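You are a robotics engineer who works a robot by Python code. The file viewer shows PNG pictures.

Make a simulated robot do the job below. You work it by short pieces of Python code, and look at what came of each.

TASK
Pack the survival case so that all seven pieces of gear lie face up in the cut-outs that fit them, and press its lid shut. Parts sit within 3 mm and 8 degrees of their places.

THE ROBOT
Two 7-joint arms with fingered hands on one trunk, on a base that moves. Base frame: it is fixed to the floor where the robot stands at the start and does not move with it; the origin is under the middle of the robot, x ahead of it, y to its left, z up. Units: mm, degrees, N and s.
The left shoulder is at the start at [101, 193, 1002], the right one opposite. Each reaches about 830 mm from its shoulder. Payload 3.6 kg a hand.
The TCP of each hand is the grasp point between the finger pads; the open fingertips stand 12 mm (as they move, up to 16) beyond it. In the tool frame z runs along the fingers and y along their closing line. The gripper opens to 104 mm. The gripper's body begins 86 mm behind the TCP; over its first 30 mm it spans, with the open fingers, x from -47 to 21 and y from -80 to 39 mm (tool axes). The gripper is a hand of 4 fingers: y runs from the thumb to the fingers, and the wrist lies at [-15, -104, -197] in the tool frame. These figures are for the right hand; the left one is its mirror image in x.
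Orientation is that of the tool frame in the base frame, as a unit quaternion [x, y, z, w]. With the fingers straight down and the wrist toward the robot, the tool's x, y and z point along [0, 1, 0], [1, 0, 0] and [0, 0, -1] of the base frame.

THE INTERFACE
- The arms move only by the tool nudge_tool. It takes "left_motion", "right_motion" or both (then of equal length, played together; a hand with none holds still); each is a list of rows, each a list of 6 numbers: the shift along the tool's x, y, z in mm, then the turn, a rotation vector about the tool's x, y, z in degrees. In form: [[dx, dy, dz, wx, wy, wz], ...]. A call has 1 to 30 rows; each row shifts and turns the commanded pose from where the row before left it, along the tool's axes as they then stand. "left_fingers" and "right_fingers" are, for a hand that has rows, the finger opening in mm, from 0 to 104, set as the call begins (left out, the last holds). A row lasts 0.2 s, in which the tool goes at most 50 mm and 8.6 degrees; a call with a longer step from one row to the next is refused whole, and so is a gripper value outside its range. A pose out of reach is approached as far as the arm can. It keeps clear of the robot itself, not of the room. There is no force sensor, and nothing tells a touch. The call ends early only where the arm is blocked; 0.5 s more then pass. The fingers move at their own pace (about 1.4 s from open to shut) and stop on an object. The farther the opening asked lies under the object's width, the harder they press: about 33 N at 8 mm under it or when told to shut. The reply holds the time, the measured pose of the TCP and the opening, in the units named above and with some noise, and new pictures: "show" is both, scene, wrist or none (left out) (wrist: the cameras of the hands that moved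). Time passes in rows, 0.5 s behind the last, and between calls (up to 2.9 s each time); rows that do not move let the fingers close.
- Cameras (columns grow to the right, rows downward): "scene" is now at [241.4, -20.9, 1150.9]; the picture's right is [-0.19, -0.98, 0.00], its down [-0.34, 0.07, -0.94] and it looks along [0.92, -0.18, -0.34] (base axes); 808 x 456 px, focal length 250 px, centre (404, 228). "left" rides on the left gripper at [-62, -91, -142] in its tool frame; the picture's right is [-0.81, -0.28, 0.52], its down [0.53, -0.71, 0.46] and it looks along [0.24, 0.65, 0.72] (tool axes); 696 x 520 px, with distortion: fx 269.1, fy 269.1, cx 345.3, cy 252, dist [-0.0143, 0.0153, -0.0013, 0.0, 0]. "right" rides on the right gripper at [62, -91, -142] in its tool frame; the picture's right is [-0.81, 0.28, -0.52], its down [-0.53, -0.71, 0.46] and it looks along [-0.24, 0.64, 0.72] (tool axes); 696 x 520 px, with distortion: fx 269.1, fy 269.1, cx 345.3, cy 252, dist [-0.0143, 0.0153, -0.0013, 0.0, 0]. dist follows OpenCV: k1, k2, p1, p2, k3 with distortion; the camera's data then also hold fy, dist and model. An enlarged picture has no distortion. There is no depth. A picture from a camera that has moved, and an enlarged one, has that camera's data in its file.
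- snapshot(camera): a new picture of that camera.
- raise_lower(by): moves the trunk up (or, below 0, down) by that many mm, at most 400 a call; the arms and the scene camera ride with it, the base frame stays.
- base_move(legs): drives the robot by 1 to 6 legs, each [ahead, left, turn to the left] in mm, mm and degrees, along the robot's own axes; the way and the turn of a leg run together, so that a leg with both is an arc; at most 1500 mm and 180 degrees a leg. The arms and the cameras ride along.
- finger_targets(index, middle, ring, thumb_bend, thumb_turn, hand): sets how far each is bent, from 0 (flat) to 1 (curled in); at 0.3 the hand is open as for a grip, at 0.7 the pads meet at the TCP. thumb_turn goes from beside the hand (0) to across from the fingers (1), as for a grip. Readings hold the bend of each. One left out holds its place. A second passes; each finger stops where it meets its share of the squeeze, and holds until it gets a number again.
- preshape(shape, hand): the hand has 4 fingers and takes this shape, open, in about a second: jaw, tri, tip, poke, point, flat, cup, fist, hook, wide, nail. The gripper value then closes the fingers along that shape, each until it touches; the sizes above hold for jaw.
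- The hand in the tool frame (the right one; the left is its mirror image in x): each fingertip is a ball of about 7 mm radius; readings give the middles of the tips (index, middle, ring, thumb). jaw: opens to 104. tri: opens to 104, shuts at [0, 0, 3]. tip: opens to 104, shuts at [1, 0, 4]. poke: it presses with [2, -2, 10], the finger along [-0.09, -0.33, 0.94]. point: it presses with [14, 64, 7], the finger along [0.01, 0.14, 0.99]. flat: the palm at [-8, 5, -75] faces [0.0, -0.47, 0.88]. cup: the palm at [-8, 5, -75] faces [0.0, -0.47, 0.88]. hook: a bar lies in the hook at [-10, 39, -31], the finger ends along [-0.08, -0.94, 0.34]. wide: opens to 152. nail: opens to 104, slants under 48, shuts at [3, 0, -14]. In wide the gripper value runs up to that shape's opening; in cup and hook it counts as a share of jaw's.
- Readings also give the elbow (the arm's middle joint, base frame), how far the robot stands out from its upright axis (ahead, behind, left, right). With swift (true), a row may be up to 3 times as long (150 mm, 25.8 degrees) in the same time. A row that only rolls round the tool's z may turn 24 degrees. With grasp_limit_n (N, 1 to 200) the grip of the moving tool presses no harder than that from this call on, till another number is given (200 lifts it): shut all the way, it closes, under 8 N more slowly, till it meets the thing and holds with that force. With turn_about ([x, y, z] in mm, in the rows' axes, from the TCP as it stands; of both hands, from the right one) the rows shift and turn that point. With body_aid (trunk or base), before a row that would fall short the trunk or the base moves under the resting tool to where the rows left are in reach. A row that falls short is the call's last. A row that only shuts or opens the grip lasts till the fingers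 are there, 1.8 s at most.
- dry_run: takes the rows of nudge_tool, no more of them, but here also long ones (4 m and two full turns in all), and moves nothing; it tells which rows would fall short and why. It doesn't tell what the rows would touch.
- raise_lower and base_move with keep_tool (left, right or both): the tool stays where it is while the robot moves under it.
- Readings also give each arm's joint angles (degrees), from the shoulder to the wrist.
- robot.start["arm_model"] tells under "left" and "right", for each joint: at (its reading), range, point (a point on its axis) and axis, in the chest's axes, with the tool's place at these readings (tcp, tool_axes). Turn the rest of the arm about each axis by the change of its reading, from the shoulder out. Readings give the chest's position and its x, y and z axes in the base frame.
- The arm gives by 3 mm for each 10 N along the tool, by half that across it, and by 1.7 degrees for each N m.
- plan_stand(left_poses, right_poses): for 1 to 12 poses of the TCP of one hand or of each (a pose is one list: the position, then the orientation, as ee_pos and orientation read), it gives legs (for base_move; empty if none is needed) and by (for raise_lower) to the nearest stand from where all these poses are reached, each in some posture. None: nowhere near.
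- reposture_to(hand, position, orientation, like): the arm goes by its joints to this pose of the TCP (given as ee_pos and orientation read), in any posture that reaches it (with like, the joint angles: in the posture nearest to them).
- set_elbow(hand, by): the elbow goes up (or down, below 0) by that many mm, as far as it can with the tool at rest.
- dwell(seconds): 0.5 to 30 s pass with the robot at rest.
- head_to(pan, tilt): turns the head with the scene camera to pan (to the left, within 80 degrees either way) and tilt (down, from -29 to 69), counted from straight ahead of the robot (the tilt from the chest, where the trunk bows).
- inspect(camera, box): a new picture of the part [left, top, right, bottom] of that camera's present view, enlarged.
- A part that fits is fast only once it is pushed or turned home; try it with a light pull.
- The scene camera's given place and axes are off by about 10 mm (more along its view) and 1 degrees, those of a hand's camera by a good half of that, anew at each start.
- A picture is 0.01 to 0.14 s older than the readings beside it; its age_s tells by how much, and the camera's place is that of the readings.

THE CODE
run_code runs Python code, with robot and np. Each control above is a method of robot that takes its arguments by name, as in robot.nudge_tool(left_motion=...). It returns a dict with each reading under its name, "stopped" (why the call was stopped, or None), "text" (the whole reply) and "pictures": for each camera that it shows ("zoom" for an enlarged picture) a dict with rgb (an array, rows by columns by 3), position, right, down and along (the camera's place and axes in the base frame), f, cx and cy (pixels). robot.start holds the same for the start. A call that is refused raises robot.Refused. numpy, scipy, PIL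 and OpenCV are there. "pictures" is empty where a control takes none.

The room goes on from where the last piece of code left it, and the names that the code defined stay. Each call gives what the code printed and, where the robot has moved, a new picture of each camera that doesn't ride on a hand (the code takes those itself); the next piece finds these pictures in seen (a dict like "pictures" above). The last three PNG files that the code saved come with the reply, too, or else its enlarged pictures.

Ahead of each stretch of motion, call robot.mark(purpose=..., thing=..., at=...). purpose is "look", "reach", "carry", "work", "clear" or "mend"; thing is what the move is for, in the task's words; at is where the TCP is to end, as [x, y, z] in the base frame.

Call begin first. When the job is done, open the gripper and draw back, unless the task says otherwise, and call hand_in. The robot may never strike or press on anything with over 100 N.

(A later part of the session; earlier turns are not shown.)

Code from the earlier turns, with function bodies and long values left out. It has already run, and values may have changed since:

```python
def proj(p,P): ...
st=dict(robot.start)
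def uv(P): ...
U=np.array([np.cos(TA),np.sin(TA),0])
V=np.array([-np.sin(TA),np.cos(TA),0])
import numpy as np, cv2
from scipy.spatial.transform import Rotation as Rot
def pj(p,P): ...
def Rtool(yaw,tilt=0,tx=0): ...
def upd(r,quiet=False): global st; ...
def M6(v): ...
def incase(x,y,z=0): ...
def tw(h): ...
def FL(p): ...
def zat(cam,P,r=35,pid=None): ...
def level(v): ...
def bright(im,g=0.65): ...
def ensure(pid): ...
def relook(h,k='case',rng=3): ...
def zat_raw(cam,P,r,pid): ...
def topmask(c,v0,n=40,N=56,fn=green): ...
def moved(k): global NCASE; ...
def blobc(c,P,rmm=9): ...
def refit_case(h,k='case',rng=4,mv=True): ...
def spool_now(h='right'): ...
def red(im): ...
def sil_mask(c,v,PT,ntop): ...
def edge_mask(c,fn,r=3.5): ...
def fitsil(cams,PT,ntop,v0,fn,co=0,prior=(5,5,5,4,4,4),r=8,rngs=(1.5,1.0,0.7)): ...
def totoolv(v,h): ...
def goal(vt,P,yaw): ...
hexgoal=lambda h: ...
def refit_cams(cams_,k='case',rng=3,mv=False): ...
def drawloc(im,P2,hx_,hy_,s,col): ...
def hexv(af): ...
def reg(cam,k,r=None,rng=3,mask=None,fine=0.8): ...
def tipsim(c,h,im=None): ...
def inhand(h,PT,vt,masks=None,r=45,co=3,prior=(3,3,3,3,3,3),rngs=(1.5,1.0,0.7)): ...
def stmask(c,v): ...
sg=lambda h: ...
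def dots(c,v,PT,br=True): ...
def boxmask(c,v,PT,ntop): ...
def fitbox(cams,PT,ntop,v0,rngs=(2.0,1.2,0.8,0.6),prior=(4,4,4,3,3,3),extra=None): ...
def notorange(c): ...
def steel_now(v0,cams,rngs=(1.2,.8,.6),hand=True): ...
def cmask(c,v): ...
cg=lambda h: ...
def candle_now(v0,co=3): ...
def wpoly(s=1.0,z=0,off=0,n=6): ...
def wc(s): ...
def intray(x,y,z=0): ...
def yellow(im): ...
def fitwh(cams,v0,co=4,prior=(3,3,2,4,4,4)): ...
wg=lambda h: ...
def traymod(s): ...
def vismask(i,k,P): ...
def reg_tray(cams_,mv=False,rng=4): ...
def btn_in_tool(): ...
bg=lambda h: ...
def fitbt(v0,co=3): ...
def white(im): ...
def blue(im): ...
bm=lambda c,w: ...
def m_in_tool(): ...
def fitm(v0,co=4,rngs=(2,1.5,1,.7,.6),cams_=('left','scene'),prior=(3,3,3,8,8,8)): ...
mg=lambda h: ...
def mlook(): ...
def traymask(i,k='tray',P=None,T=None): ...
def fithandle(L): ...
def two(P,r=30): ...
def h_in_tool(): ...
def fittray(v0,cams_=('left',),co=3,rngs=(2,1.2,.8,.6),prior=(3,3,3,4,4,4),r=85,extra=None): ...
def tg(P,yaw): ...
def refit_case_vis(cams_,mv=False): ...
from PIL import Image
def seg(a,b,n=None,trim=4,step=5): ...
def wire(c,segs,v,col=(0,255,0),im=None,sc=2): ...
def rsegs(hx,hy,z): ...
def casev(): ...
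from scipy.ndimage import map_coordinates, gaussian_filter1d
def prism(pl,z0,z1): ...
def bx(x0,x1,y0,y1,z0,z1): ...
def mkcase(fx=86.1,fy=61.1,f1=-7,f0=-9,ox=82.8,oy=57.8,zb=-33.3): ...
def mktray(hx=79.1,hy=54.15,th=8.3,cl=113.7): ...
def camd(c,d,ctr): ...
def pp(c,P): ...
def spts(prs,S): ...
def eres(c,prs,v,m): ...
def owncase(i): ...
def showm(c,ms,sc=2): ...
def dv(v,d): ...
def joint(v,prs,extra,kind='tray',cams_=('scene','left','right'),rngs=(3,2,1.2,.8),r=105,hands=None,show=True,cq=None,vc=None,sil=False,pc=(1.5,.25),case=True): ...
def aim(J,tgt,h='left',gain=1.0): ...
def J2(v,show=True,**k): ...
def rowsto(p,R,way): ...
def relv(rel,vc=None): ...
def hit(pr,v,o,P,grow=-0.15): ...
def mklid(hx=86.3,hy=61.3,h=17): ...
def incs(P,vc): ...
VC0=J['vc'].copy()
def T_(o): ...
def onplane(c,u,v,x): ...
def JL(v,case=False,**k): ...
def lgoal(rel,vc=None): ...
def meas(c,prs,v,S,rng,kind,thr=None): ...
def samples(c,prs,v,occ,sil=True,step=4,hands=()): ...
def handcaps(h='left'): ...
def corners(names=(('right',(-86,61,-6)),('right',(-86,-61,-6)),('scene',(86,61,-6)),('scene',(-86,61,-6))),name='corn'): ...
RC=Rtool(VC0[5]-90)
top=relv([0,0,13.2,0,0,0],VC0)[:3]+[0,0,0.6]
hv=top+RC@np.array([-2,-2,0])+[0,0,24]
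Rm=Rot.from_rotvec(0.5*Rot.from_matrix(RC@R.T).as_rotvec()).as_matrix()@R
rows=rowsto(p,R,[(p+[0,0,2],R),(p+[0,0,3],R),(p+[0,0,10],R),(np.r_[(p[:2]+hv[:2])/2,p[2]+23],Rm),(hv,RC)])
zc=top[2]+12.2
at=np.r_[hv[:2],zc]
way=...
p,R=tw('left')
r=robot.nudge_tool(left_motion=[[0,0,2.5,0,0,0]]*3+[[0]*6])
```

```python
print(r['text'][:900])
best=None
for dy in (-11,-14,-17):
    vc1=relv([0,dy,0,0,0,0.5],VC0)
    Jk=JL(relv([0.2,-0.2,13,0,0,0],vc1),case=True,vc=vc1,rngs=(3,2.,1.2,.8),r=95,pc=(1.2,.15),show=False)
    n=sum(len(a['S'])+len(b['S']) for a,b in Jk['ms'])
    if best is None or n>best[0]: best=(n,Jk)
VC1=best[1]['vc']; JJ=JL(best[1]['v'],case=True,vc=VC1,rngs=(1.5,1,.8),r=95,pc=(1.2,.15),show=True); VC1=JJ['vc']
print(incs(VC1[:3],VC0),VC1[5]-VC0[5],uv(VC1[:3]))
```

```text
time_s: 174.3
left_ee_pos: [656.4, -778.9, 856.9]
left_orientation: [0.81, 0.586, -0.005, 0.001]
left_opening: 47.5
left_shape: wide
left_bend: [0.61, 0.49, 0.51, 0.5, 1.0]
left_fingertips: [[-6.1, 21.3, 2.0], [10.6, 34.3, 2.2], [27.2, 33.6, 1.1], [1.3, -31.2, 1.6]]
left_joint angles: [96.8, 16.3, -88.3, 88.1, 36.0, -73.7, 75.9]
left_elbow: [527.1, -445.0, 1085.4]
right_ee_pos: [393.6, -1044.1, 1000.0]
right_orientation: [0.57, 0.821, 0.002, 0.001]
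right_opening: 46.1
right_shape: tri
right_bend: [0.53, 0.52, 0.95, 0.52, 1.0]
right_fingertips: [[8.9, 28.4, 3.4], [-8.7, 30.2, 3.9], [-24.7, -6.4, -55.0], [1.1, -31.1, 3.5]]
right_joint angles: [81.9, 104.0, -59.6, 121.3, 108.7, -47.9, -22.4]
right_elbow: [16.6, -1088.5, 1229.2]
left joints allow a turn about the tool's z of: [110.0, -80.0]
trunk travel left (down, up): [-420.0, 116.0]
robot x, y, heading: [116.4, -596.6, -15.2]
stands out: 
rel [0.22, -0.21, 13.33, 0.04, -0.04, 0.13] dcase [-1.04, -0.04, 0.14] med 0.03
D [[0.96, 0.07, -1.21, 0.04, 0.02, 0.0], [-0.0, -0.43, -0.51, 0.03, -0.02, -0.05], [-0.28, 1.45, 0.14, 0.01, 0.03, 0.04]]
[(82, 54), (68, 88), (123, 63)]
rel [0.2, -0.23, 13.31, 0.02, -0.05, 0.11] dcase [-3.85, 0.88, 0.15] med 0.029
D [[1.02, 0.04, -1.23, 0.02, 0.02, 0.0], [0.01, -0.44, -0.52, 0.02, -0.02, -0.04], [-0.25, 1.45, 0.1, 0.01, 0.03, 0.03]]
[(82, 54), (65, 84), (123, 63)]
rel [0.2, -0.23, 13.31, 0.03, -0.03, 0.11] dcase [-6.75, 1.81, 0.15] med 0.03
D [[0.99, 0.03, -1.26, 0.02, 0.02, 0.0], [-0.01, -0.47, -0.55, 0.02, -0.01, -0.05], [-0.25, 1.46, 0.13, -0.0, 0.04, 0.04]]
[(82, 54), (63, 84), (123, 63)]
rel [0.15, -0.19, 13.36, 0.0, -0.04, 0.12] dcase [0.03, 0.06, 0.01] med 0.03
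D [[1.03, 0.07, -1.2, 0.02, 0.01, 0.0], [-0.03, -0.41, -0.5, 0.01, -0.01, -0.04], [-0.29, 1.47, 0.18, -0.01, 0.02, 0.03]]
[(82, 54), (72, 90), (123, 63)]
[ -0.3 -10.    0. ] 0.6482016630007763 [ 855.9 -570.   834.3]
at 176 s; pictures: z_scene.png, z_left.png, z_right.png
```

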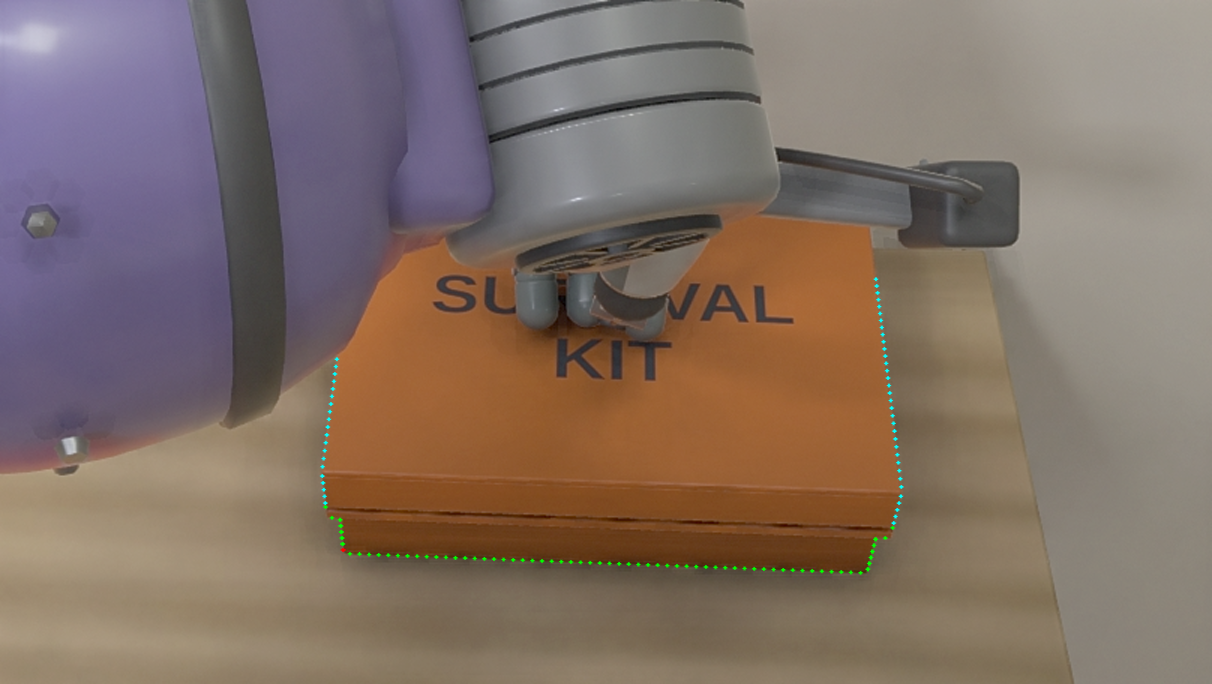

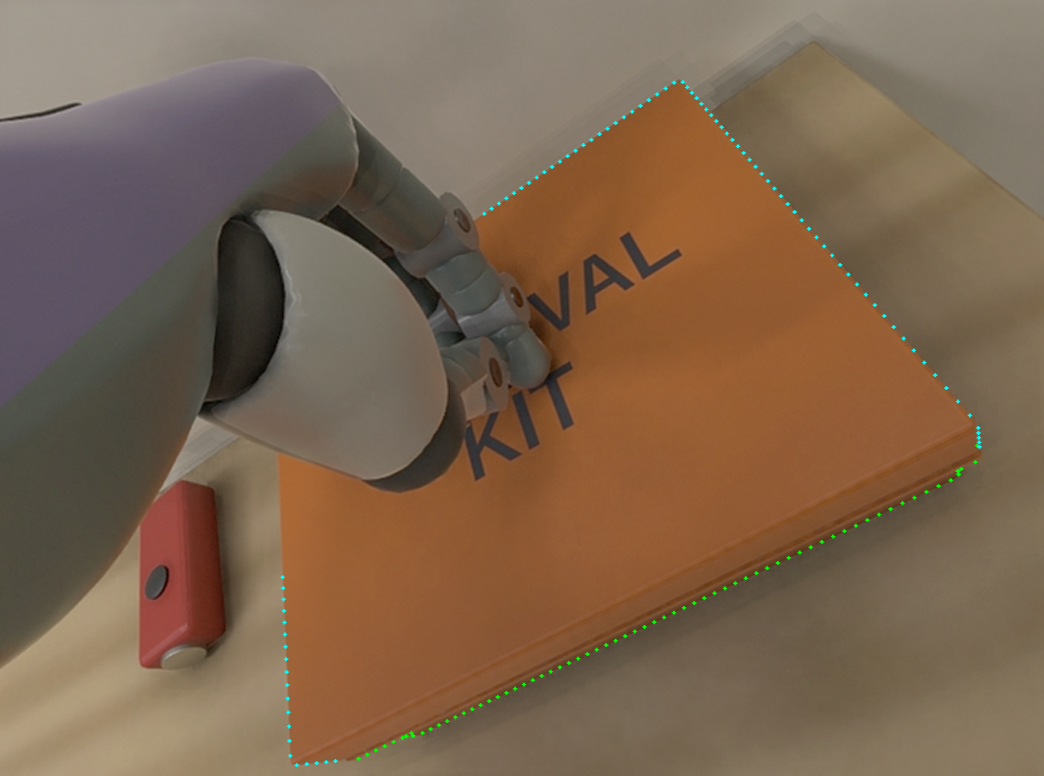

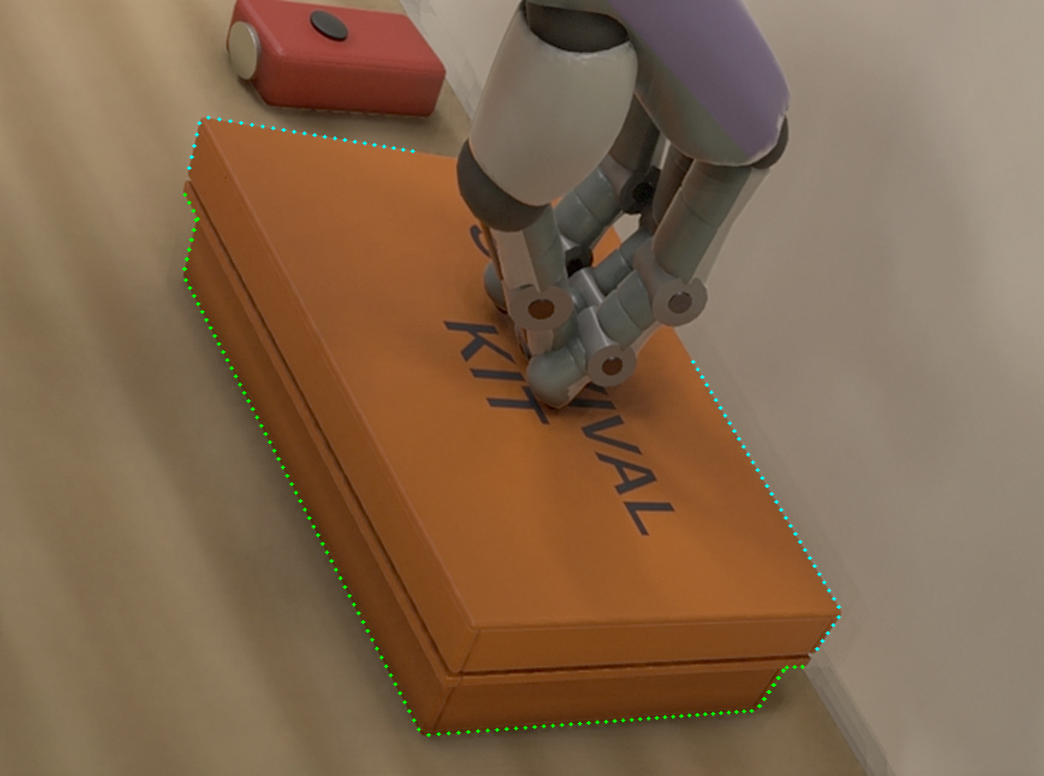

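```python
r=robot.dwell(seconds=0.5); upd(r,True); p,R=tw('left'); print(p-at,np.degrees(Rot.from_matrix(R@RC.T).as_rotvec()),st['left_opening'],st['left_fingertips'])
JJ=JL(JJ['v'],case=True,vc=VC1,rngs=(2,1.2,.8),r=95,pc=(1.2,.15),show=False); VC1=JJ['vc']
def face(cam,JJ,side,a0,a1,s=16,z0=-16,z1=16,off=86.2):
    i=('scene','left','right').index(cam); vc=JJ['vc']; mid=(a0+a1)/2
    loc=lambda a,z: np.c_[-np.full_like(a,off),a,z] if side=='R' else np.c_[a,np.full_like(a,off-25),z]
    c=camd(zat(cam,relv(list(loc(np.array([mid]),np.array([0.]))[0])+[0,0,0],vc)[:3],r=15),JJ['D'][i],JJ['ctr'])
    A,Zz=np.meshgrid(np.arange(a0,a1,np.sign(a1-a0)/s),np.arange(z1,z0,-1/s)); w=pp(c,loc(A.ravel(),Zz.ravel())@M6(vc).T+vc[:3]).astype(np.float32)-.5
    im=cv2.remap(c['rgb'],w[:,0].reshape(A.shape),w[:,1].reshape(A.shape),cv2.INTER_CUBIC); prof=im[...,0].astype(float)[:,A.shape[1]//4:-A.shape[1]//4].mean(1); im=np.ascontiguousarray(bright(im,.55))
    for z in range(z0,z1+1,2): y=int((z1-z)*s); cv2.line(im,(0,y),(14,y),(0,255,255),1); cv2.putText(im,str(z),(16,y+4),0,.4,(255,255,255),1)
    return im,Zz[:,0],prof
im,zz,pr=face('right',JJ,'R',66,-14); im2,zz2,pr2=face('scene',JJ,'F',-10,-90)
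Image.fromarray(np.vstack([im,im2])).save('/tmp/seam.png')
print([(round(z,2),int(a),int(b)) for z,a,b in zip(zz[::4],pr[::4],pr2[::4]) if -11<z<-1])
```

```text
[ 3.6 -2.3 -0.9] [-0.6 -1.2 -0. ] 0.1 [[-5.9, 3.4, 3.0], [10.9, 7.7, 4.1], [26.7, 3.8, 0.3], [3.1, 0.6, 0.9]]
rel [0.2, -0.2, 13.27, 0.02, -0.07, 0.13] dcase [0.18, -0.1, -0.0] med 0.029
D [[1.22, 0.04, -1.22, 0.03, 0.02, 0.01], [-0.21, -0.31, -0.36, -0.01, -0.01, -0.08], [-0.06, 1.5, 0.1, 0.02, 0.04, 0.04]]
[(82, 54), (67, 91), (123, 67)]
[(np.float64(-1.25), 88, 85), (np.float64(-1.5), 88, 84), (np.float64(-1.75), 88, 84), (np.float64(-2.0), 88, 84), (np.float64(-2.25), 87, 84), (np.float64(-2.5), 87, 84), (np.float64(-2.75), 87, 84), (np.float64(-3.0), 86, 84), (np.float64(-3.25), 86, 81), (np.float64(-3.5), 82, 73), (np.float64(-3.75), 72, 62), (np.float64(-4.0), 58, 53), (np.float64(-4.25), 45, 47), (np.float64(-4.5), 39, 46), (np.float64(-4.75), 38, 48), (np.float64(-5.0), 40, 53), (np.float64(-5.25), 45, 61), (np.float64(-5.5), 55, 68), (np.float64(-5.75), 69, 74), (np.float64(-6.0), 82, 78), (np.float64(-6.25), 90, 82), (np.float64(-6.5), 92, 83), (np.float64(-6.75), 90, 83), (np.float64(-7.0), 88, 83), (np.float64(-7.25), 86, 82), (np.float64(-7.5), 85, 82), (np.float64(-7.75), 85, 82), (np.float64(-8.0), 84, 82), (np.float64(-8.25), 84, 81), (np.float64(-8.5), 83, 81), (np.float64(-8.75), 83, 82), (np.float64(-9.0), 82, 81), (np.float64(-9.25), 79, 77), (np.float64(-9.5), 74, 72), (np.float64(-9.75), 69, 66), (np.float64(-10.0), 67, 63), (np.float64(-10.25), 67, 63), (np.float64(-10.5), 68, 64), (np.float64(-10.75), 68, 65)]
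at 177 s; pictures: scene, seam.png
```

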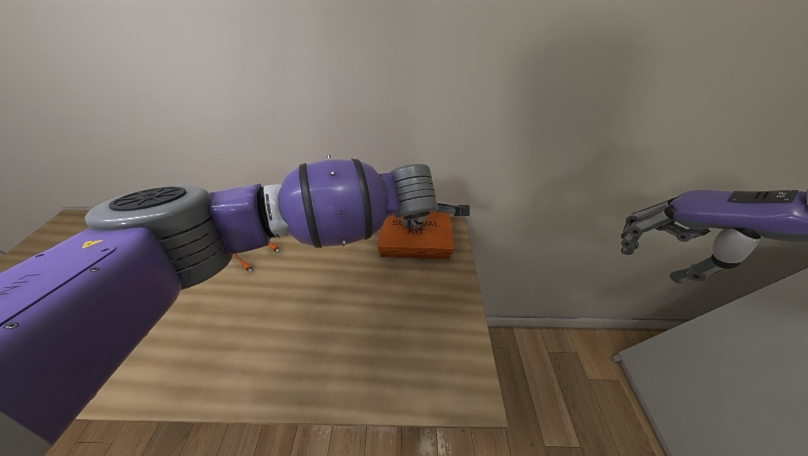

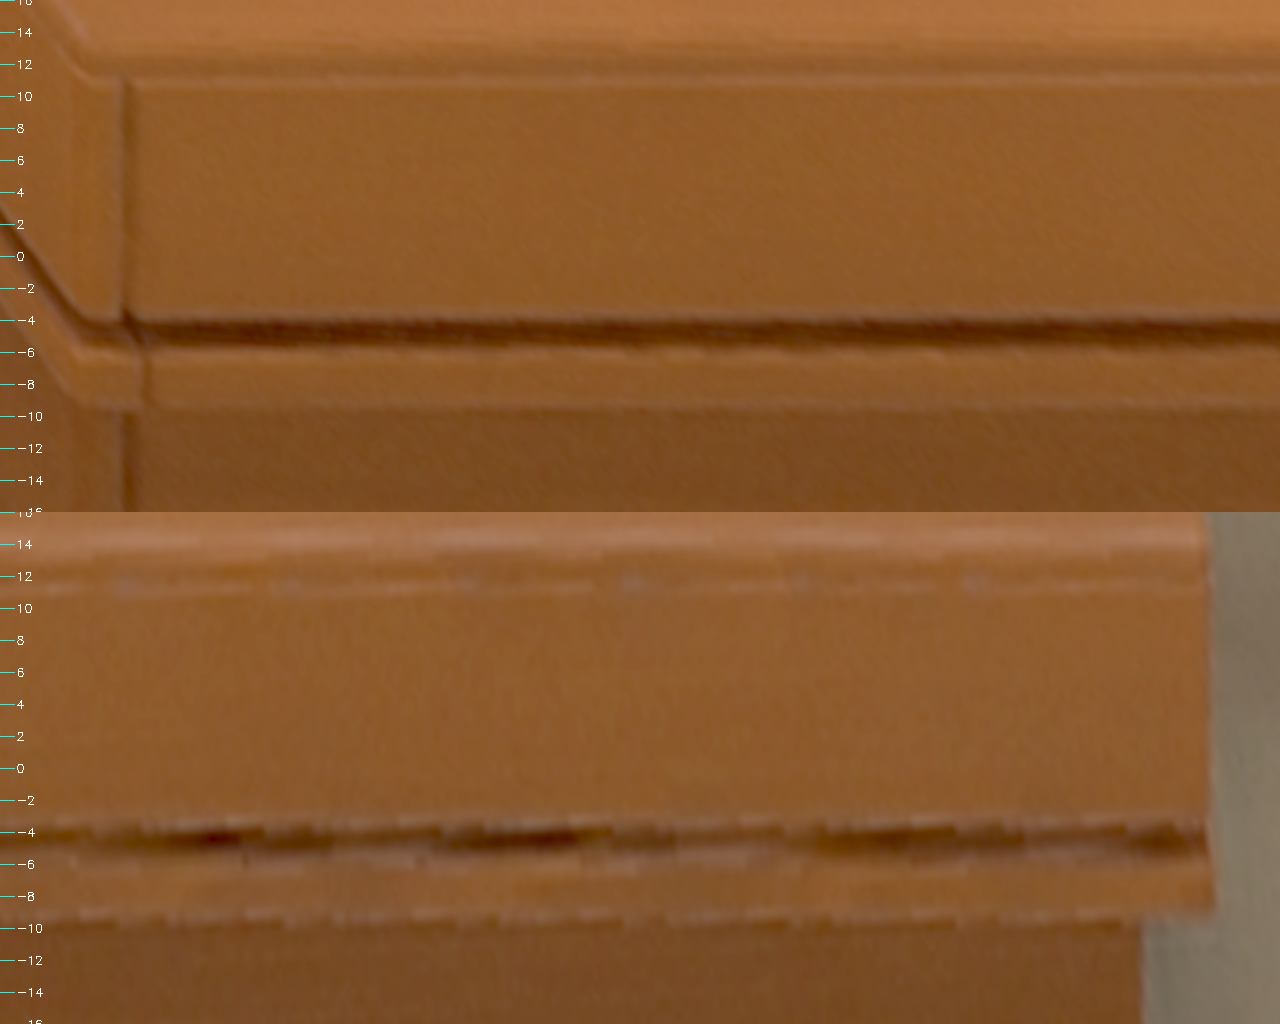

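```python
cmd=np.r_[hv[:2],zc-18]   # where the tool is commanded to be
RC1=Rtool(VC1[5]-90); top1=relv([0,0,13.3,0,0,0],VC1)[:3]+[0,0,0.6]
gh=top1+RC1@np.array([-6,-1.5,0])+[0,0,26]
robot.mark(purpose='clear',thing='lid',at=FL(gh))
upd(robot.nudge_tool(left_motion=rowsto(cmd,RC,[(cmd+[0,0,8],RC),(cmd+[0,0,17],RC),(cmd+[0,0,30],RC)])),True)
p,R=tw('left'); print(p-at,np.degrees(Rot.from_matrix(R@RC.T).as_rotvec()),st['left_opening'],st['left_fingertips'])
JJ=JL(JJ['v'],case=True,vc=VC1,rngs=(3,2,1.2,.8),r=95,pc=(1.2,.15),show=False); VC1=JJ['vc']; print(uv(VC1[:3]))
# table's back edge and the wall line
cS=zat('scene',incase(-150,-60,-33),r=160); Image.fromarray(cv2.resize(bright(cS['rgb']),None,fx=1.5,fy=1.5,interpolation=cv2.INTER_CUBIC)).save('/tmp/a.png')
```

```text
[ 0.1 -2.4 10.8] [ 0.3  0.  -0. ] 0.1 [[-5.6, -1.6, 1.6], [12.2, 9.4, 3.9], [26.7, 3.8, 0.3], [3.1, 6.3, -0.8]]
rel [0.19, -0.33, 13.3, 0.28, 0.01, 0.13] dcase [-1.6, 1.11, -0.26] med 0.046
D [[1.0, -0.37, -1.27, 0.01, 0.0, 0.04], [0.05, 0.35, -0.04, -0.02, 1.17, -0.06], [-0.37, -0.03, -0.83, 0.07, 0.21, 0.0]]
[(82, 81), (112, 89), (123, 74)]
[ 854.3 -569.4  834.3]
at 179 s; pictures: scene, a.png
```

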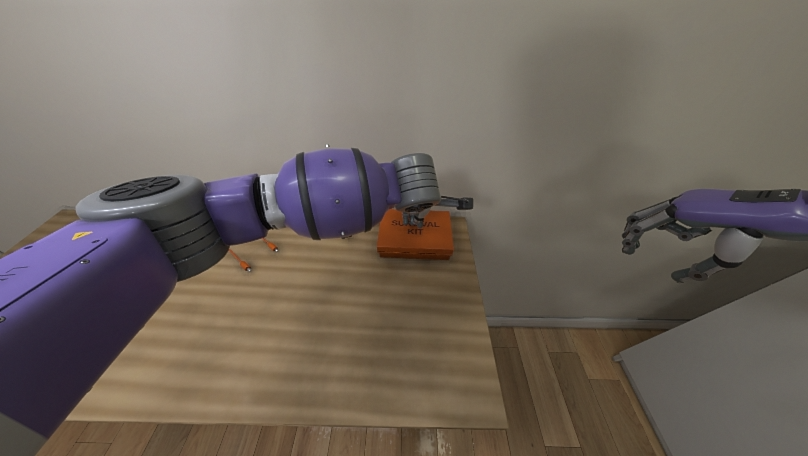

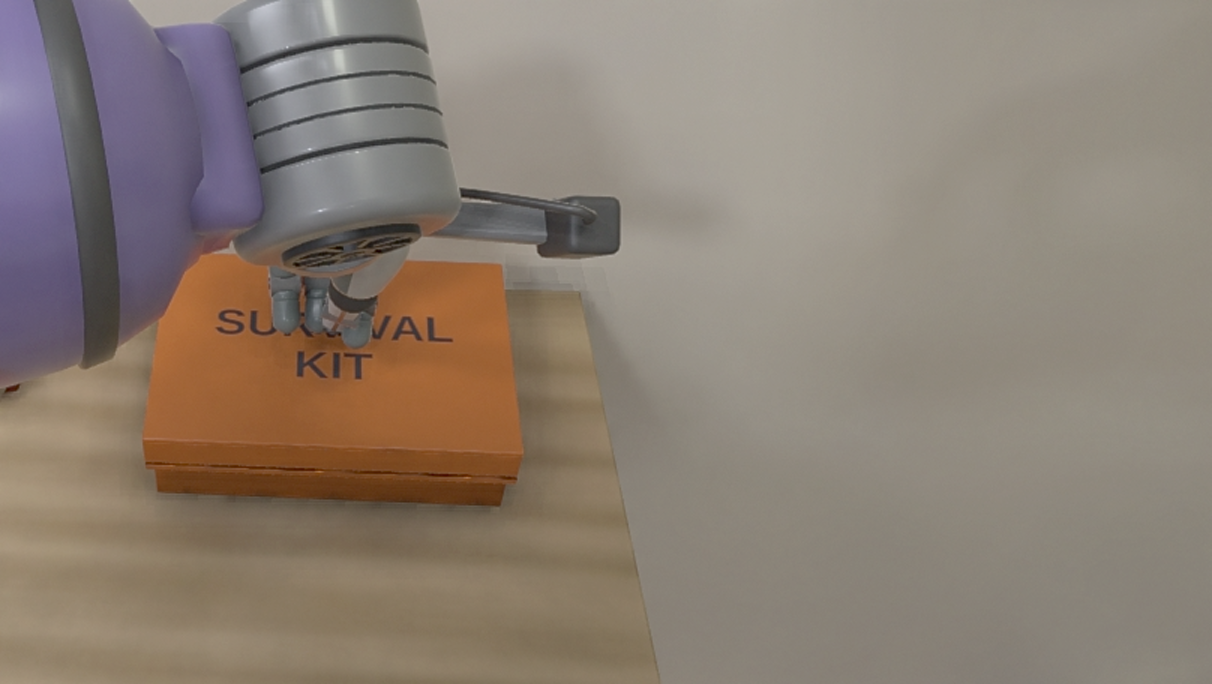

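```python
Pw=np.r_[930*U[:2]+(-1000)*V[:2],30]
cS=zat('scene',Pw,r=150); im=bright(cS['rgb'])
for u0,col in ((935,(0,255,0)),(950,(255,0,0)),(965,(0,0,255))):
    for vv in np.arange(-1300,-800,25):
        w=pp(cS,np.r_[u0*U[:2]+vv*V[:2],0][None])[0]; cv2.circle(im,(int(w[0]),int(w[1])),1,col,-1)
Image.fromarray(cv2.resize(im,None,fx=1.5,fy=1.5,interpolation=cv2.INTER_CUBIC)).save('/tmp/a.png')
cL=zat('left',relv([-120,-70,-33,0,0,0],VC1)[:3],r=70); im=bright(cL['rgb'])
for u0,col in ((920,(0,255,0)),(930,(255,0,0)),(940,(0,0,255))):
    for vv in np.arange(-720,-640,6):
        w=pp(cL,np.r_[u0*U[:2]+vv*V[:2],801.5][None])[0]; cv2.circle(im,(int(w[0]),int(w[1])),1,col,-1)
Image.fromarray(cv2.resize(im,None,fx=1.5,fy=1.5,interpolation=cv2.INTER_CUBIC)).save('/tmp/b.png')
```

```text
at 179 s; pictures: a.png, b.png
```

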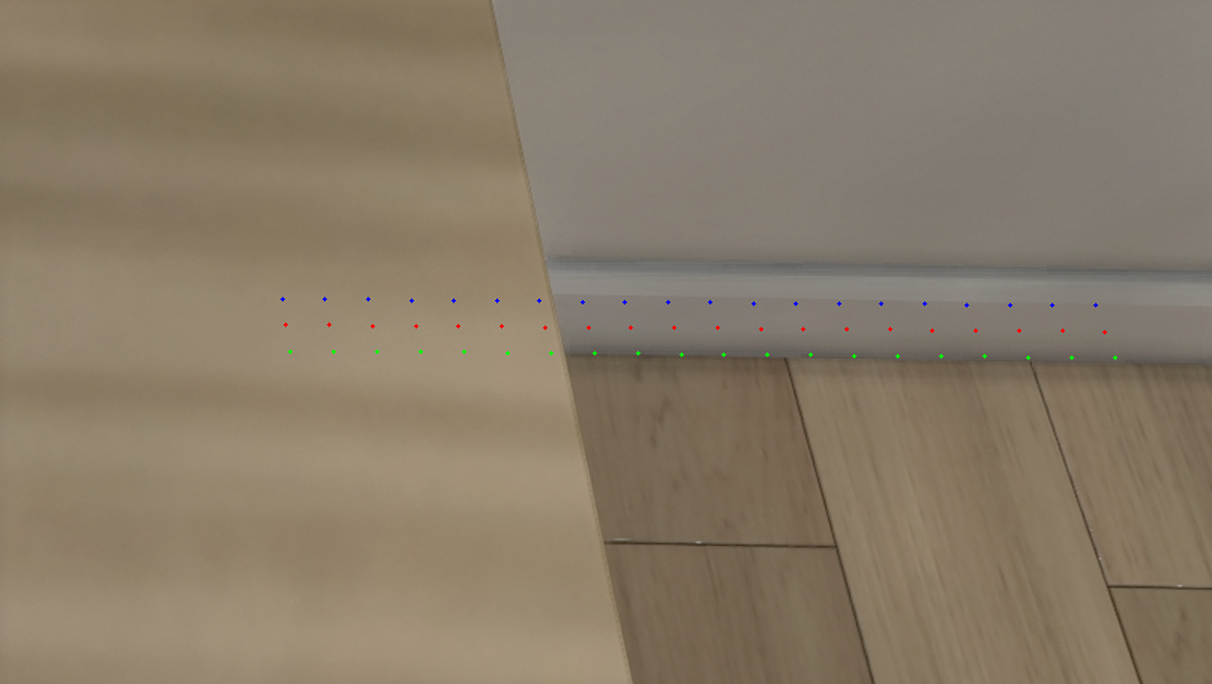

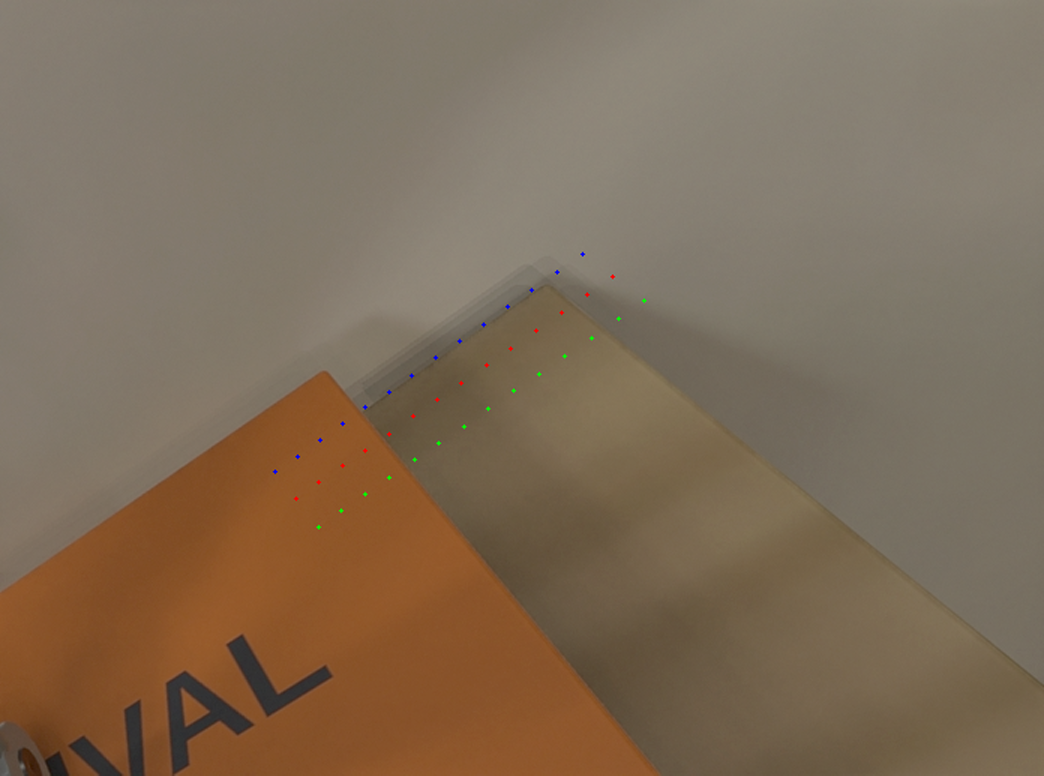

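```python
RC1=Rtool(VC1[5]-90); top1=relv([0,0,13.3,0,0,0],VC1)[:3]+[0,0,0.6]
p,R=tw('left'); gh=top1+RC1@np.array([-6,-1.0,0]); gh[2]=p[2]
robot.mark(purpose='reach',thing='lid',at=FL(np.r_[gh[:2],top1[2]-9.5]))
way=[(p+(gh-p)*(k+1)/7,Rot.from_rotvec((k+1)/7*Rot.from_matrix(RC1@R.T).as_rotvec()).as_matrix()@R) for k in range(7)]
upd(robot.nudge_tool(left_motion=rowsto(p,R,way),left_fingers=136),True)
p,R=tw('left'); print(p-gh,st['left_opening'],st['left_fingertips'])
print([incs(p+R@np.array(t),VC1).round(1).tolist() for t in st['left_fingertips']])
```

```text
[-0.1  1.6  1.8] 136.7 [[-6.1, 73.9, -7.5], [11.0, 76.2, -6.9], [27.7, 75.6, -9.8], [0.0, -76.0, -7.7]]
[[-10.5, -72.3, 46.0], [6.6, -74.6, 45.3], [23.3, -74.0, 48.2], [-4.5, 77.6, 46.6]]
at 180 s; pictures: scene
```

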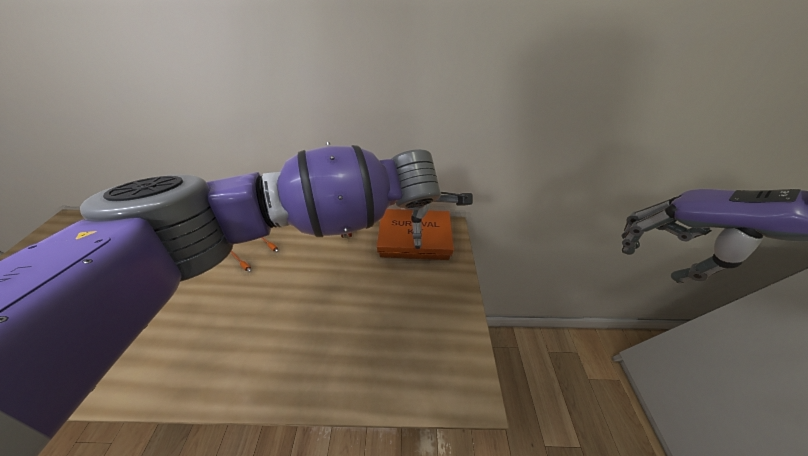

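```python
p,R=tw('left'); g=np.r_[gh[:2],top1[2]-8.0]
way=[(p+(g-p)*f,RC1) for f in (.3,.6,.85,1)]
upd(robot.nudge_tool(left_motion=rowsto(p,R,way)),True); p,R=tw('left'); print(p-g)
upd(robot.nudge_tool(left_motion=[[0]*6]*3,left_fingers=105,grasp_limit_n=15),True)
p,R=tw('left'); print(p-g,st['left_opening'],st['left_fingertips']); print([incs(p+R@np.array(t),VC1).round(1).tolist() for t in st['left_fingertips']])
J0=JL(relv([0.2,-0.2,13.3,0,0,0.1],VC1),case=True,vc=VC1,rngs=(3,2,1.2,.8),r=95,pc=(1.2,.15),show=True); VC1=J0['vc']
```

```text
[ 0.9 -0.4 -0.6]
[-0.3 -0.2  0.8] 119.8 [[-5.3, 66.2, -1.6], [11.9, 65.9, 0.3], [28.5, 66.6, -2.6], [-0.3, -67.1, -3.6]]
[[-11.8, -65.0, 8.8], [5.5, -64.7, 7.0], [22.0, -65.4, 10.0], [-6.4, 68.3, 9.8]]
rel [0.19, -0.26, 13.37, 0.09, -0.0, 0.15] dcase [-1.07, 0.29, 0.17] med 0.032
D [[0.17, 0.05, -1.13, 0.02, 0.01, 0.02], [0.1, -0.38, -0.38, 0.01, 0.1, -0.02], [-1.35, 0.24, -0.55, 0.02, 0.08, -0.01]]
[(82, 44), (80, 82), (123, 59)]
at 184 s; pictures: scene, z_scene.png, z_left.png, z_right.png
```

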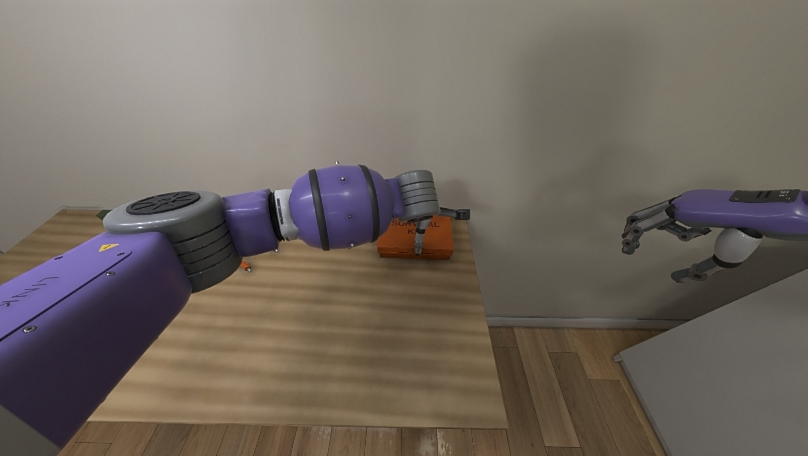

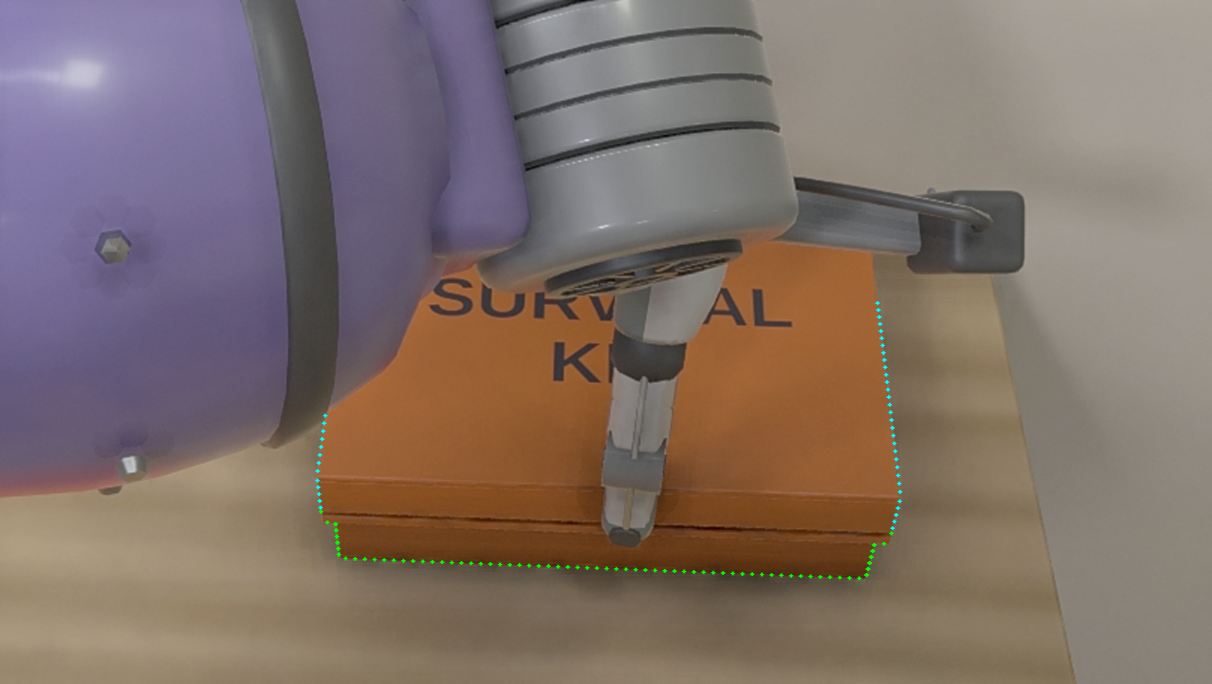

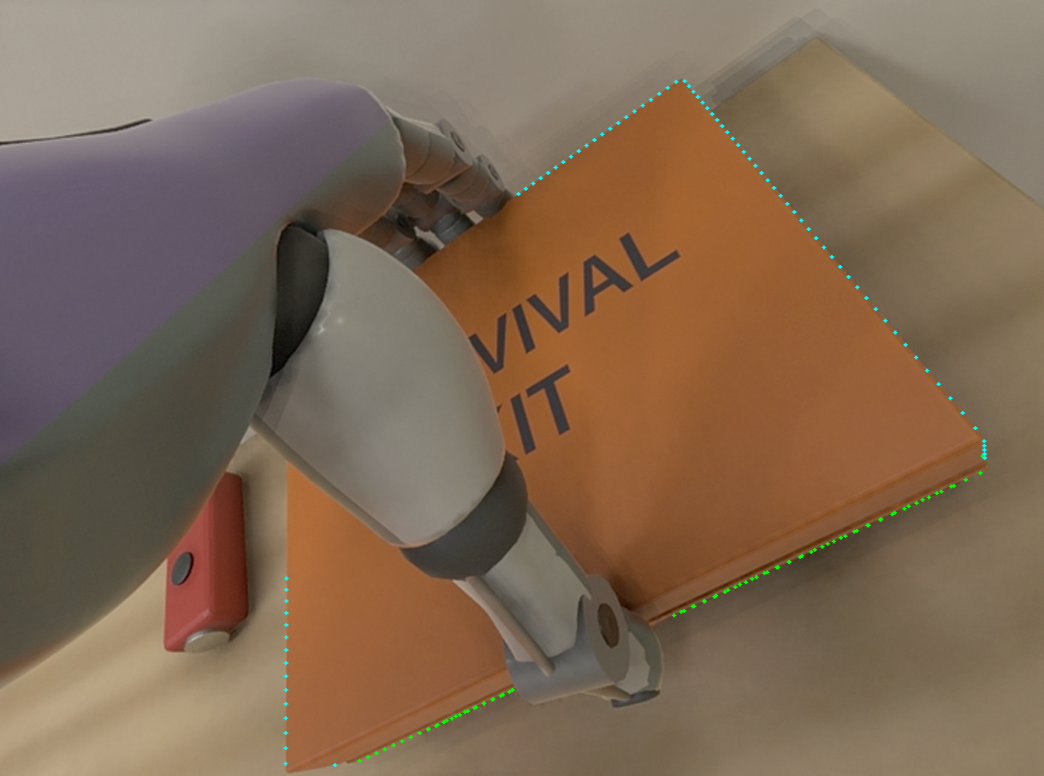

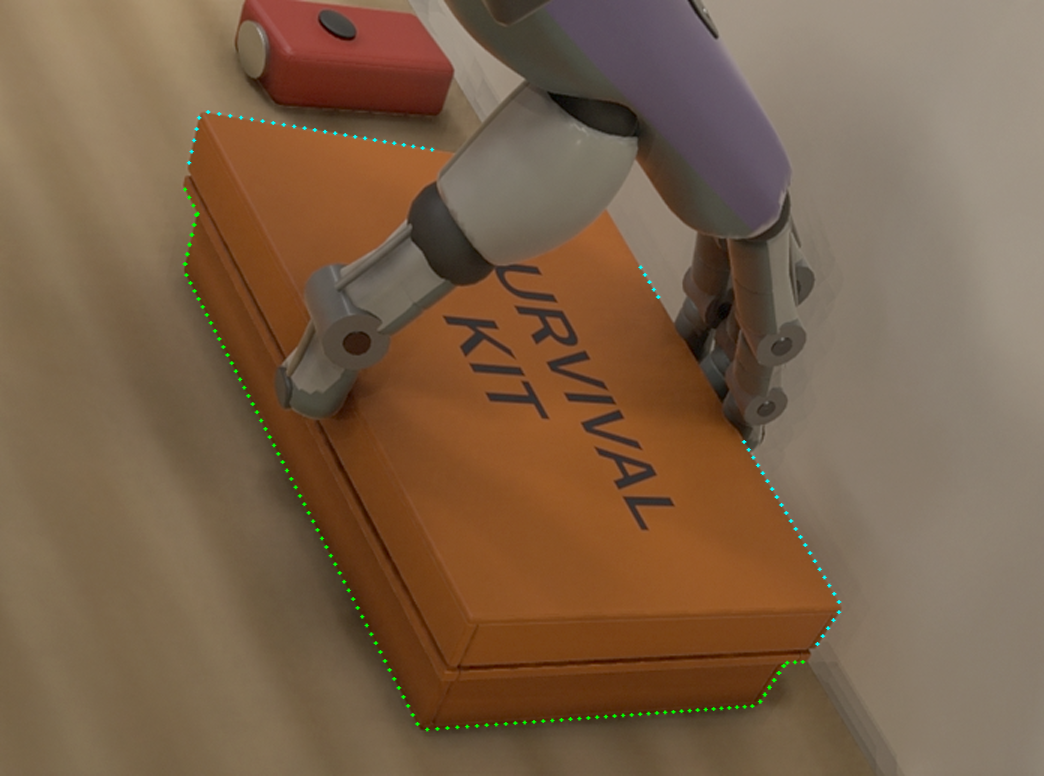

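```python
def fixed():
    return [robot.inspect(camera='right',box=BR)['pictures']['zoom']['rgb'],robot.inspect(camera='scene',box=BS)['pictures']['zoom']['rgb']]
q=robot.snapshot(camera='right')['pictures']['right']; w=proj(q,relv([-60,30,-10,0,0,0],VC1)[:3])[0]; BR=[int(w[0]-75),int(w[1]-66),int(w[0]+75),int(w[1]+46)]
BS=[348,200,484,277]
b4=fixed(); p0=tw('left')[0]
robot.mark(purpose='work',thing='lid',at=FL(p0+[0,0,5]))
upd(robot.nudge_tool(left_motion=[[0,0,-2.5,0,0,0],[0,0,-2.5,0,0,0]]),True); print(tw('left')[0]-p0,st['left_opening'],st['left_fingertips'])
af=fixed()
Image.fromarray(np.vstack([bright(b4[1]),bright(af[1])])).save('/tmp/a.png'); Image.fromarray(np.hstack([bright(b4[0]),bright(af[0])])).save('/tmp/b.png')
J1=JL(relv([0.2,-0.2,15,0,0,0.1],VC1),case=True,vc=VC1,rngs=(3,2,1.2,.8),r=95,pc=(1.2,.15),show=False)
```

```text
[-0.3  0.4  2.3] 119.3 [[-5.3, 66.2, -1.6], [10.6, 65.8, 2.1], [28.5, 66.6, -2.6], [-0.3, -67.1, -3.6]]
rel [0.27, -0.42, 13.27, 0.29, -0.03, 0.2] dcase [-0.84, 0.51, 0.19] med 0.034
D [[1.37, -0.1, -3.05, 0.01, -0.01, 0.0], [-0.05, -0.14, -2.05, -0.14, -0.31, -0.0], [-0.15, 0.25, -2.25, -0.17, -0.4, -0.0]]
[(82, 49), (81, 84), (123, 66)]
at 184 s; pictures: scene, a.png, b.png
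```

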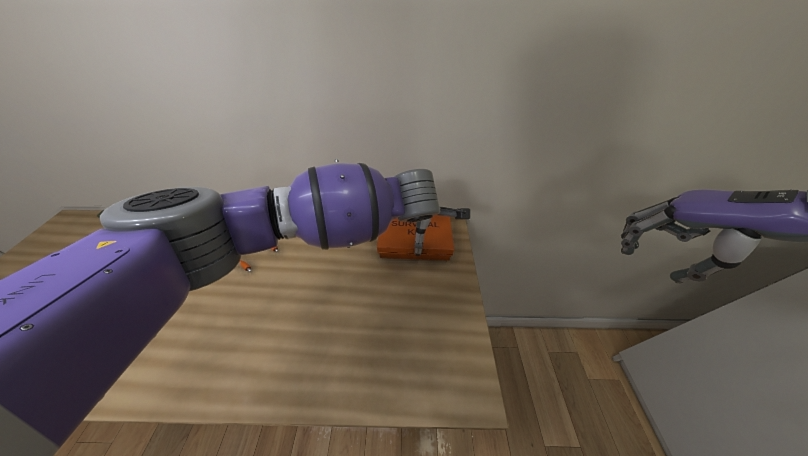

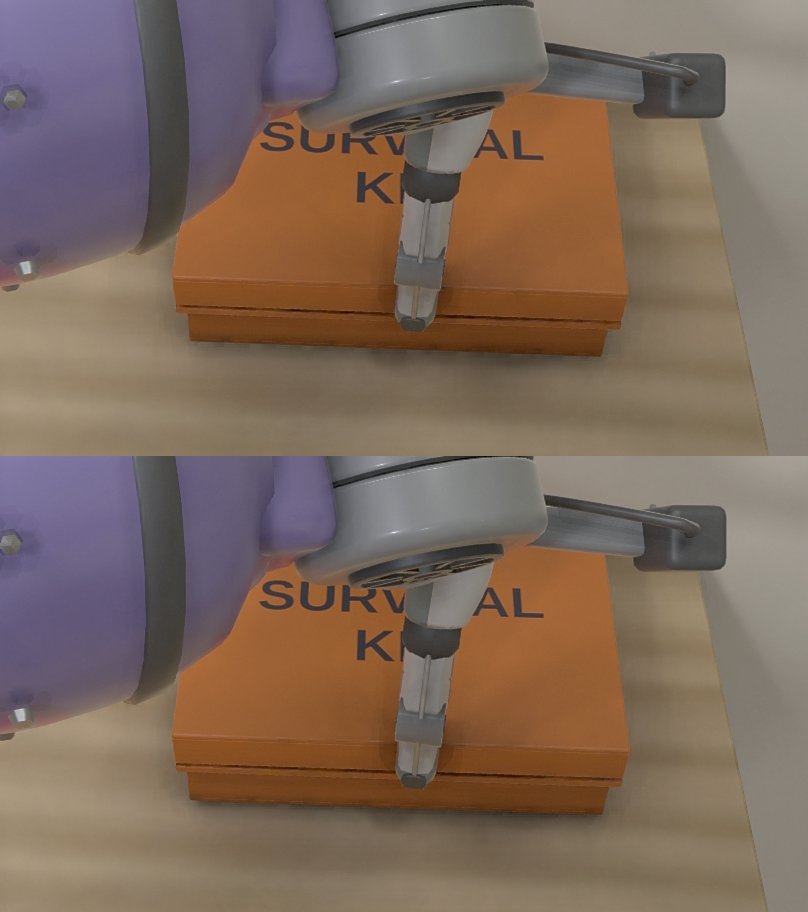

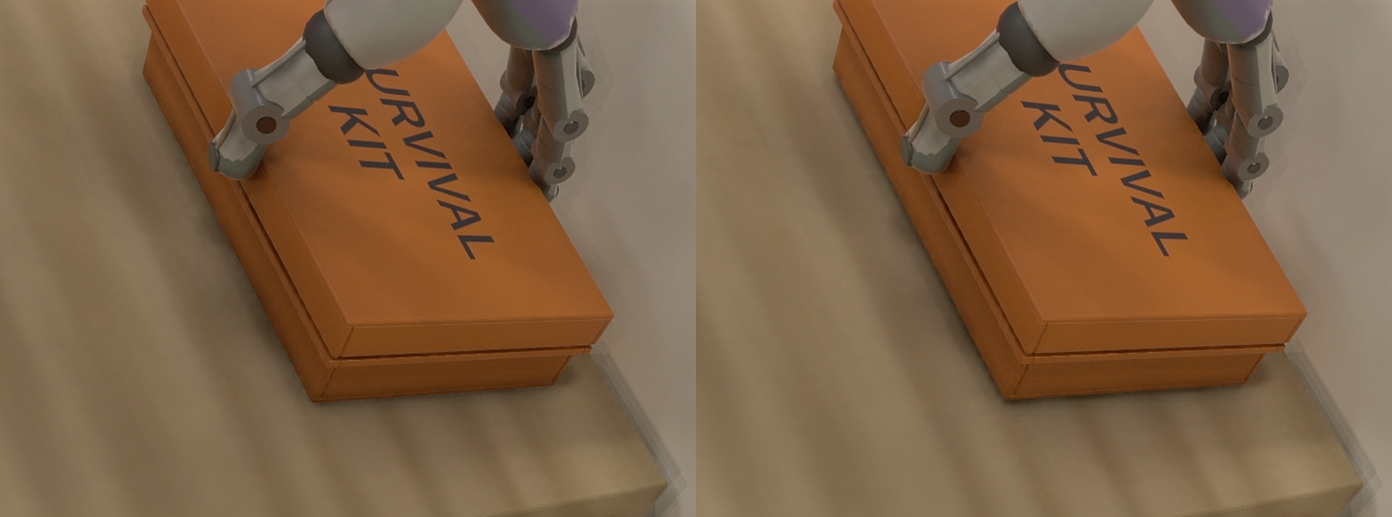

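```python
def edgey(im,x0,x1,y0,y1,sgn):
    o=[]
    for x in range(x0,x1,4):
        a=im[y0:y1,x:x+4].astype(float).mean(1); g=gaussian_filter1d(a[:,0]-a[:,1],1.2,order=1)*sgn; j=np.argmax(g[2:-2])+2; o.append(y0+j+.5*(g[j-1]-g[j+1])/(g[j-1]-2*g[j]+g[j+1]))
    return np.median(o)
def shiftof(a,b,box):
    x0,y0,x1,y1=box; A=cv2.cvtColor(a,cv2.COLOR_RGB2GRAY).astype(np.float32)[y0:y1,x0:x1]; B=cv2.cvtColor(b,cv2.COLOR_RGB2GRAY).astype(np.float32)[y0:y1,x0:x1]
    W=np.eye(2,3,dtype=np.float32); c,W=cv2.findTransformECC(A,B,W,cv2.MOTION_TRANSLATION,(3,100,1e-5),None,5); return W[:,2].round(2),round(c,3)
for n,box in dict(table_corner=(610,430,695,516),case_left=(130,0,200,95),case_FR=(315,345,380,385),case_BR=(555,330,600,375),lid_text=(320,80,500,265)).items(): print(n,shiftof(b4[0],af[0],box))
z=robot.inspect(camera='right',box=BR)['pictures']['zoom']
for P in ([83,58,-20],[-83,58,-10],[-83,-58,-10],[0,0,13]):
    W=relv(P+[0,0,0],VC1)[:3]; print(P,'px per mm up',(pj(z,(W+[0,0,1])[None])-pj(z,W[None])).round(2))
```

```text
table_corner (array([-0.3, -0.1], dtype=float32), 0.983)
case_left (array([-5.1, -6.4], dtype=float32), 0.953)
case_FR (array([-2.7, -3.5], dtype=float32), 0.964)
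case_BR (array([-2.6, -2. ], dtype=float32), 0.983)
lid_text (array([-3. , -3.6], dtype=float32), 0.988)
[83, 58, -20] px per mm up [[ 0.5 -2.3]]
[-83, 58, -10] px per mm up [[ 0.9 -1.9]]
[-83, -58, -10] px per mm up [[ 1.1 -1.7]]
[0, 0, 13] px per mm up [[ 0.9 -2.1]]
at 184 s; pictures: 1705_zoom.png
```

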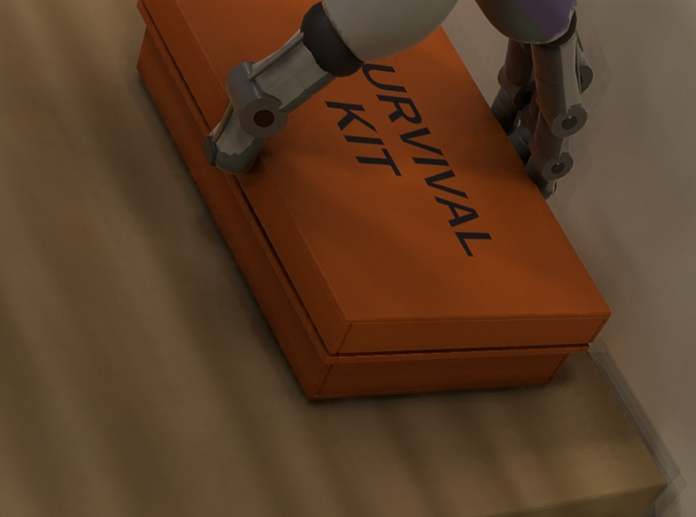

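```python
robot.mark(purpose='work',thing='lid',at=FL(p0))
upd(robot.nudge_tool(left_motion=[[0,0,3,0,0,0],[0,0,3,0,0,0]]),True); p,R=tw('left'); print(p-p0,st['left_opening'])
end=p+RC1@np.array([0,-110,0])+[0,0,105]
way=[(p,R),(p,R),(p+[0,0,6],R),(p+[0,0,24],R),(p+RC1@np.array([0,-4,0])+[0,0,48],R),(p+RC1@np.array([0,-28,0])+[0,0,72],R),(p+RC1@np.array([0,-62,0])+[0,0,90],R),(p+RC1@np.array([0,-92,0])+[0,0,101],R),(end,R)]
rows=rowsto(p,R,way); t=robot.dry_run(left_motion=rows)['text'].split('\n')[0]; print(t)
if 'every row' in t:
    robot.mark(purpose='clear',thing='lid',at=FL(end))
    upd(robot.nudge_tool(left_motion=rows,left_fingers=136),True); print(tw('left')[0]-end,st['left_opening'])
    JF=JL(relv([0.2,-0.2,13.3,0,0,0.1],VC1),case=True,vc=VC1,rngs=(3,2,1.2,.8),r=95,pc=(1.2,.15),show=True); print(uv(JF['vc'][:3]),JF['vc'])
```

```text
[-0.2 -0.2 -0.5] 119.4
every row is in reach
[1.6 0.5 0.4] 135.5
rel [0.16, -0.16, 13.35, 0.0, -0.05, 0.14] dcase [0.92, -0.03, 0.25] med 0.025
D [[1.53, 0.02, -1.11, 0.04, 0.01, 0.02], [-0.39, -1.04, -0.44, -0.08, 0.02, -0.06], [0.04, 0.31, -0.62, 0.05, 0.07, 0.02]]
[(69, 33), (71, 104), (123, 106)]
[ 854.1 -569.2  834.3] [ 670.9 -776.7  834.3    0.     0.    72.8]
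at 188 s; pictures: scene, z_scene.png, z_left.png, z_right.png
```

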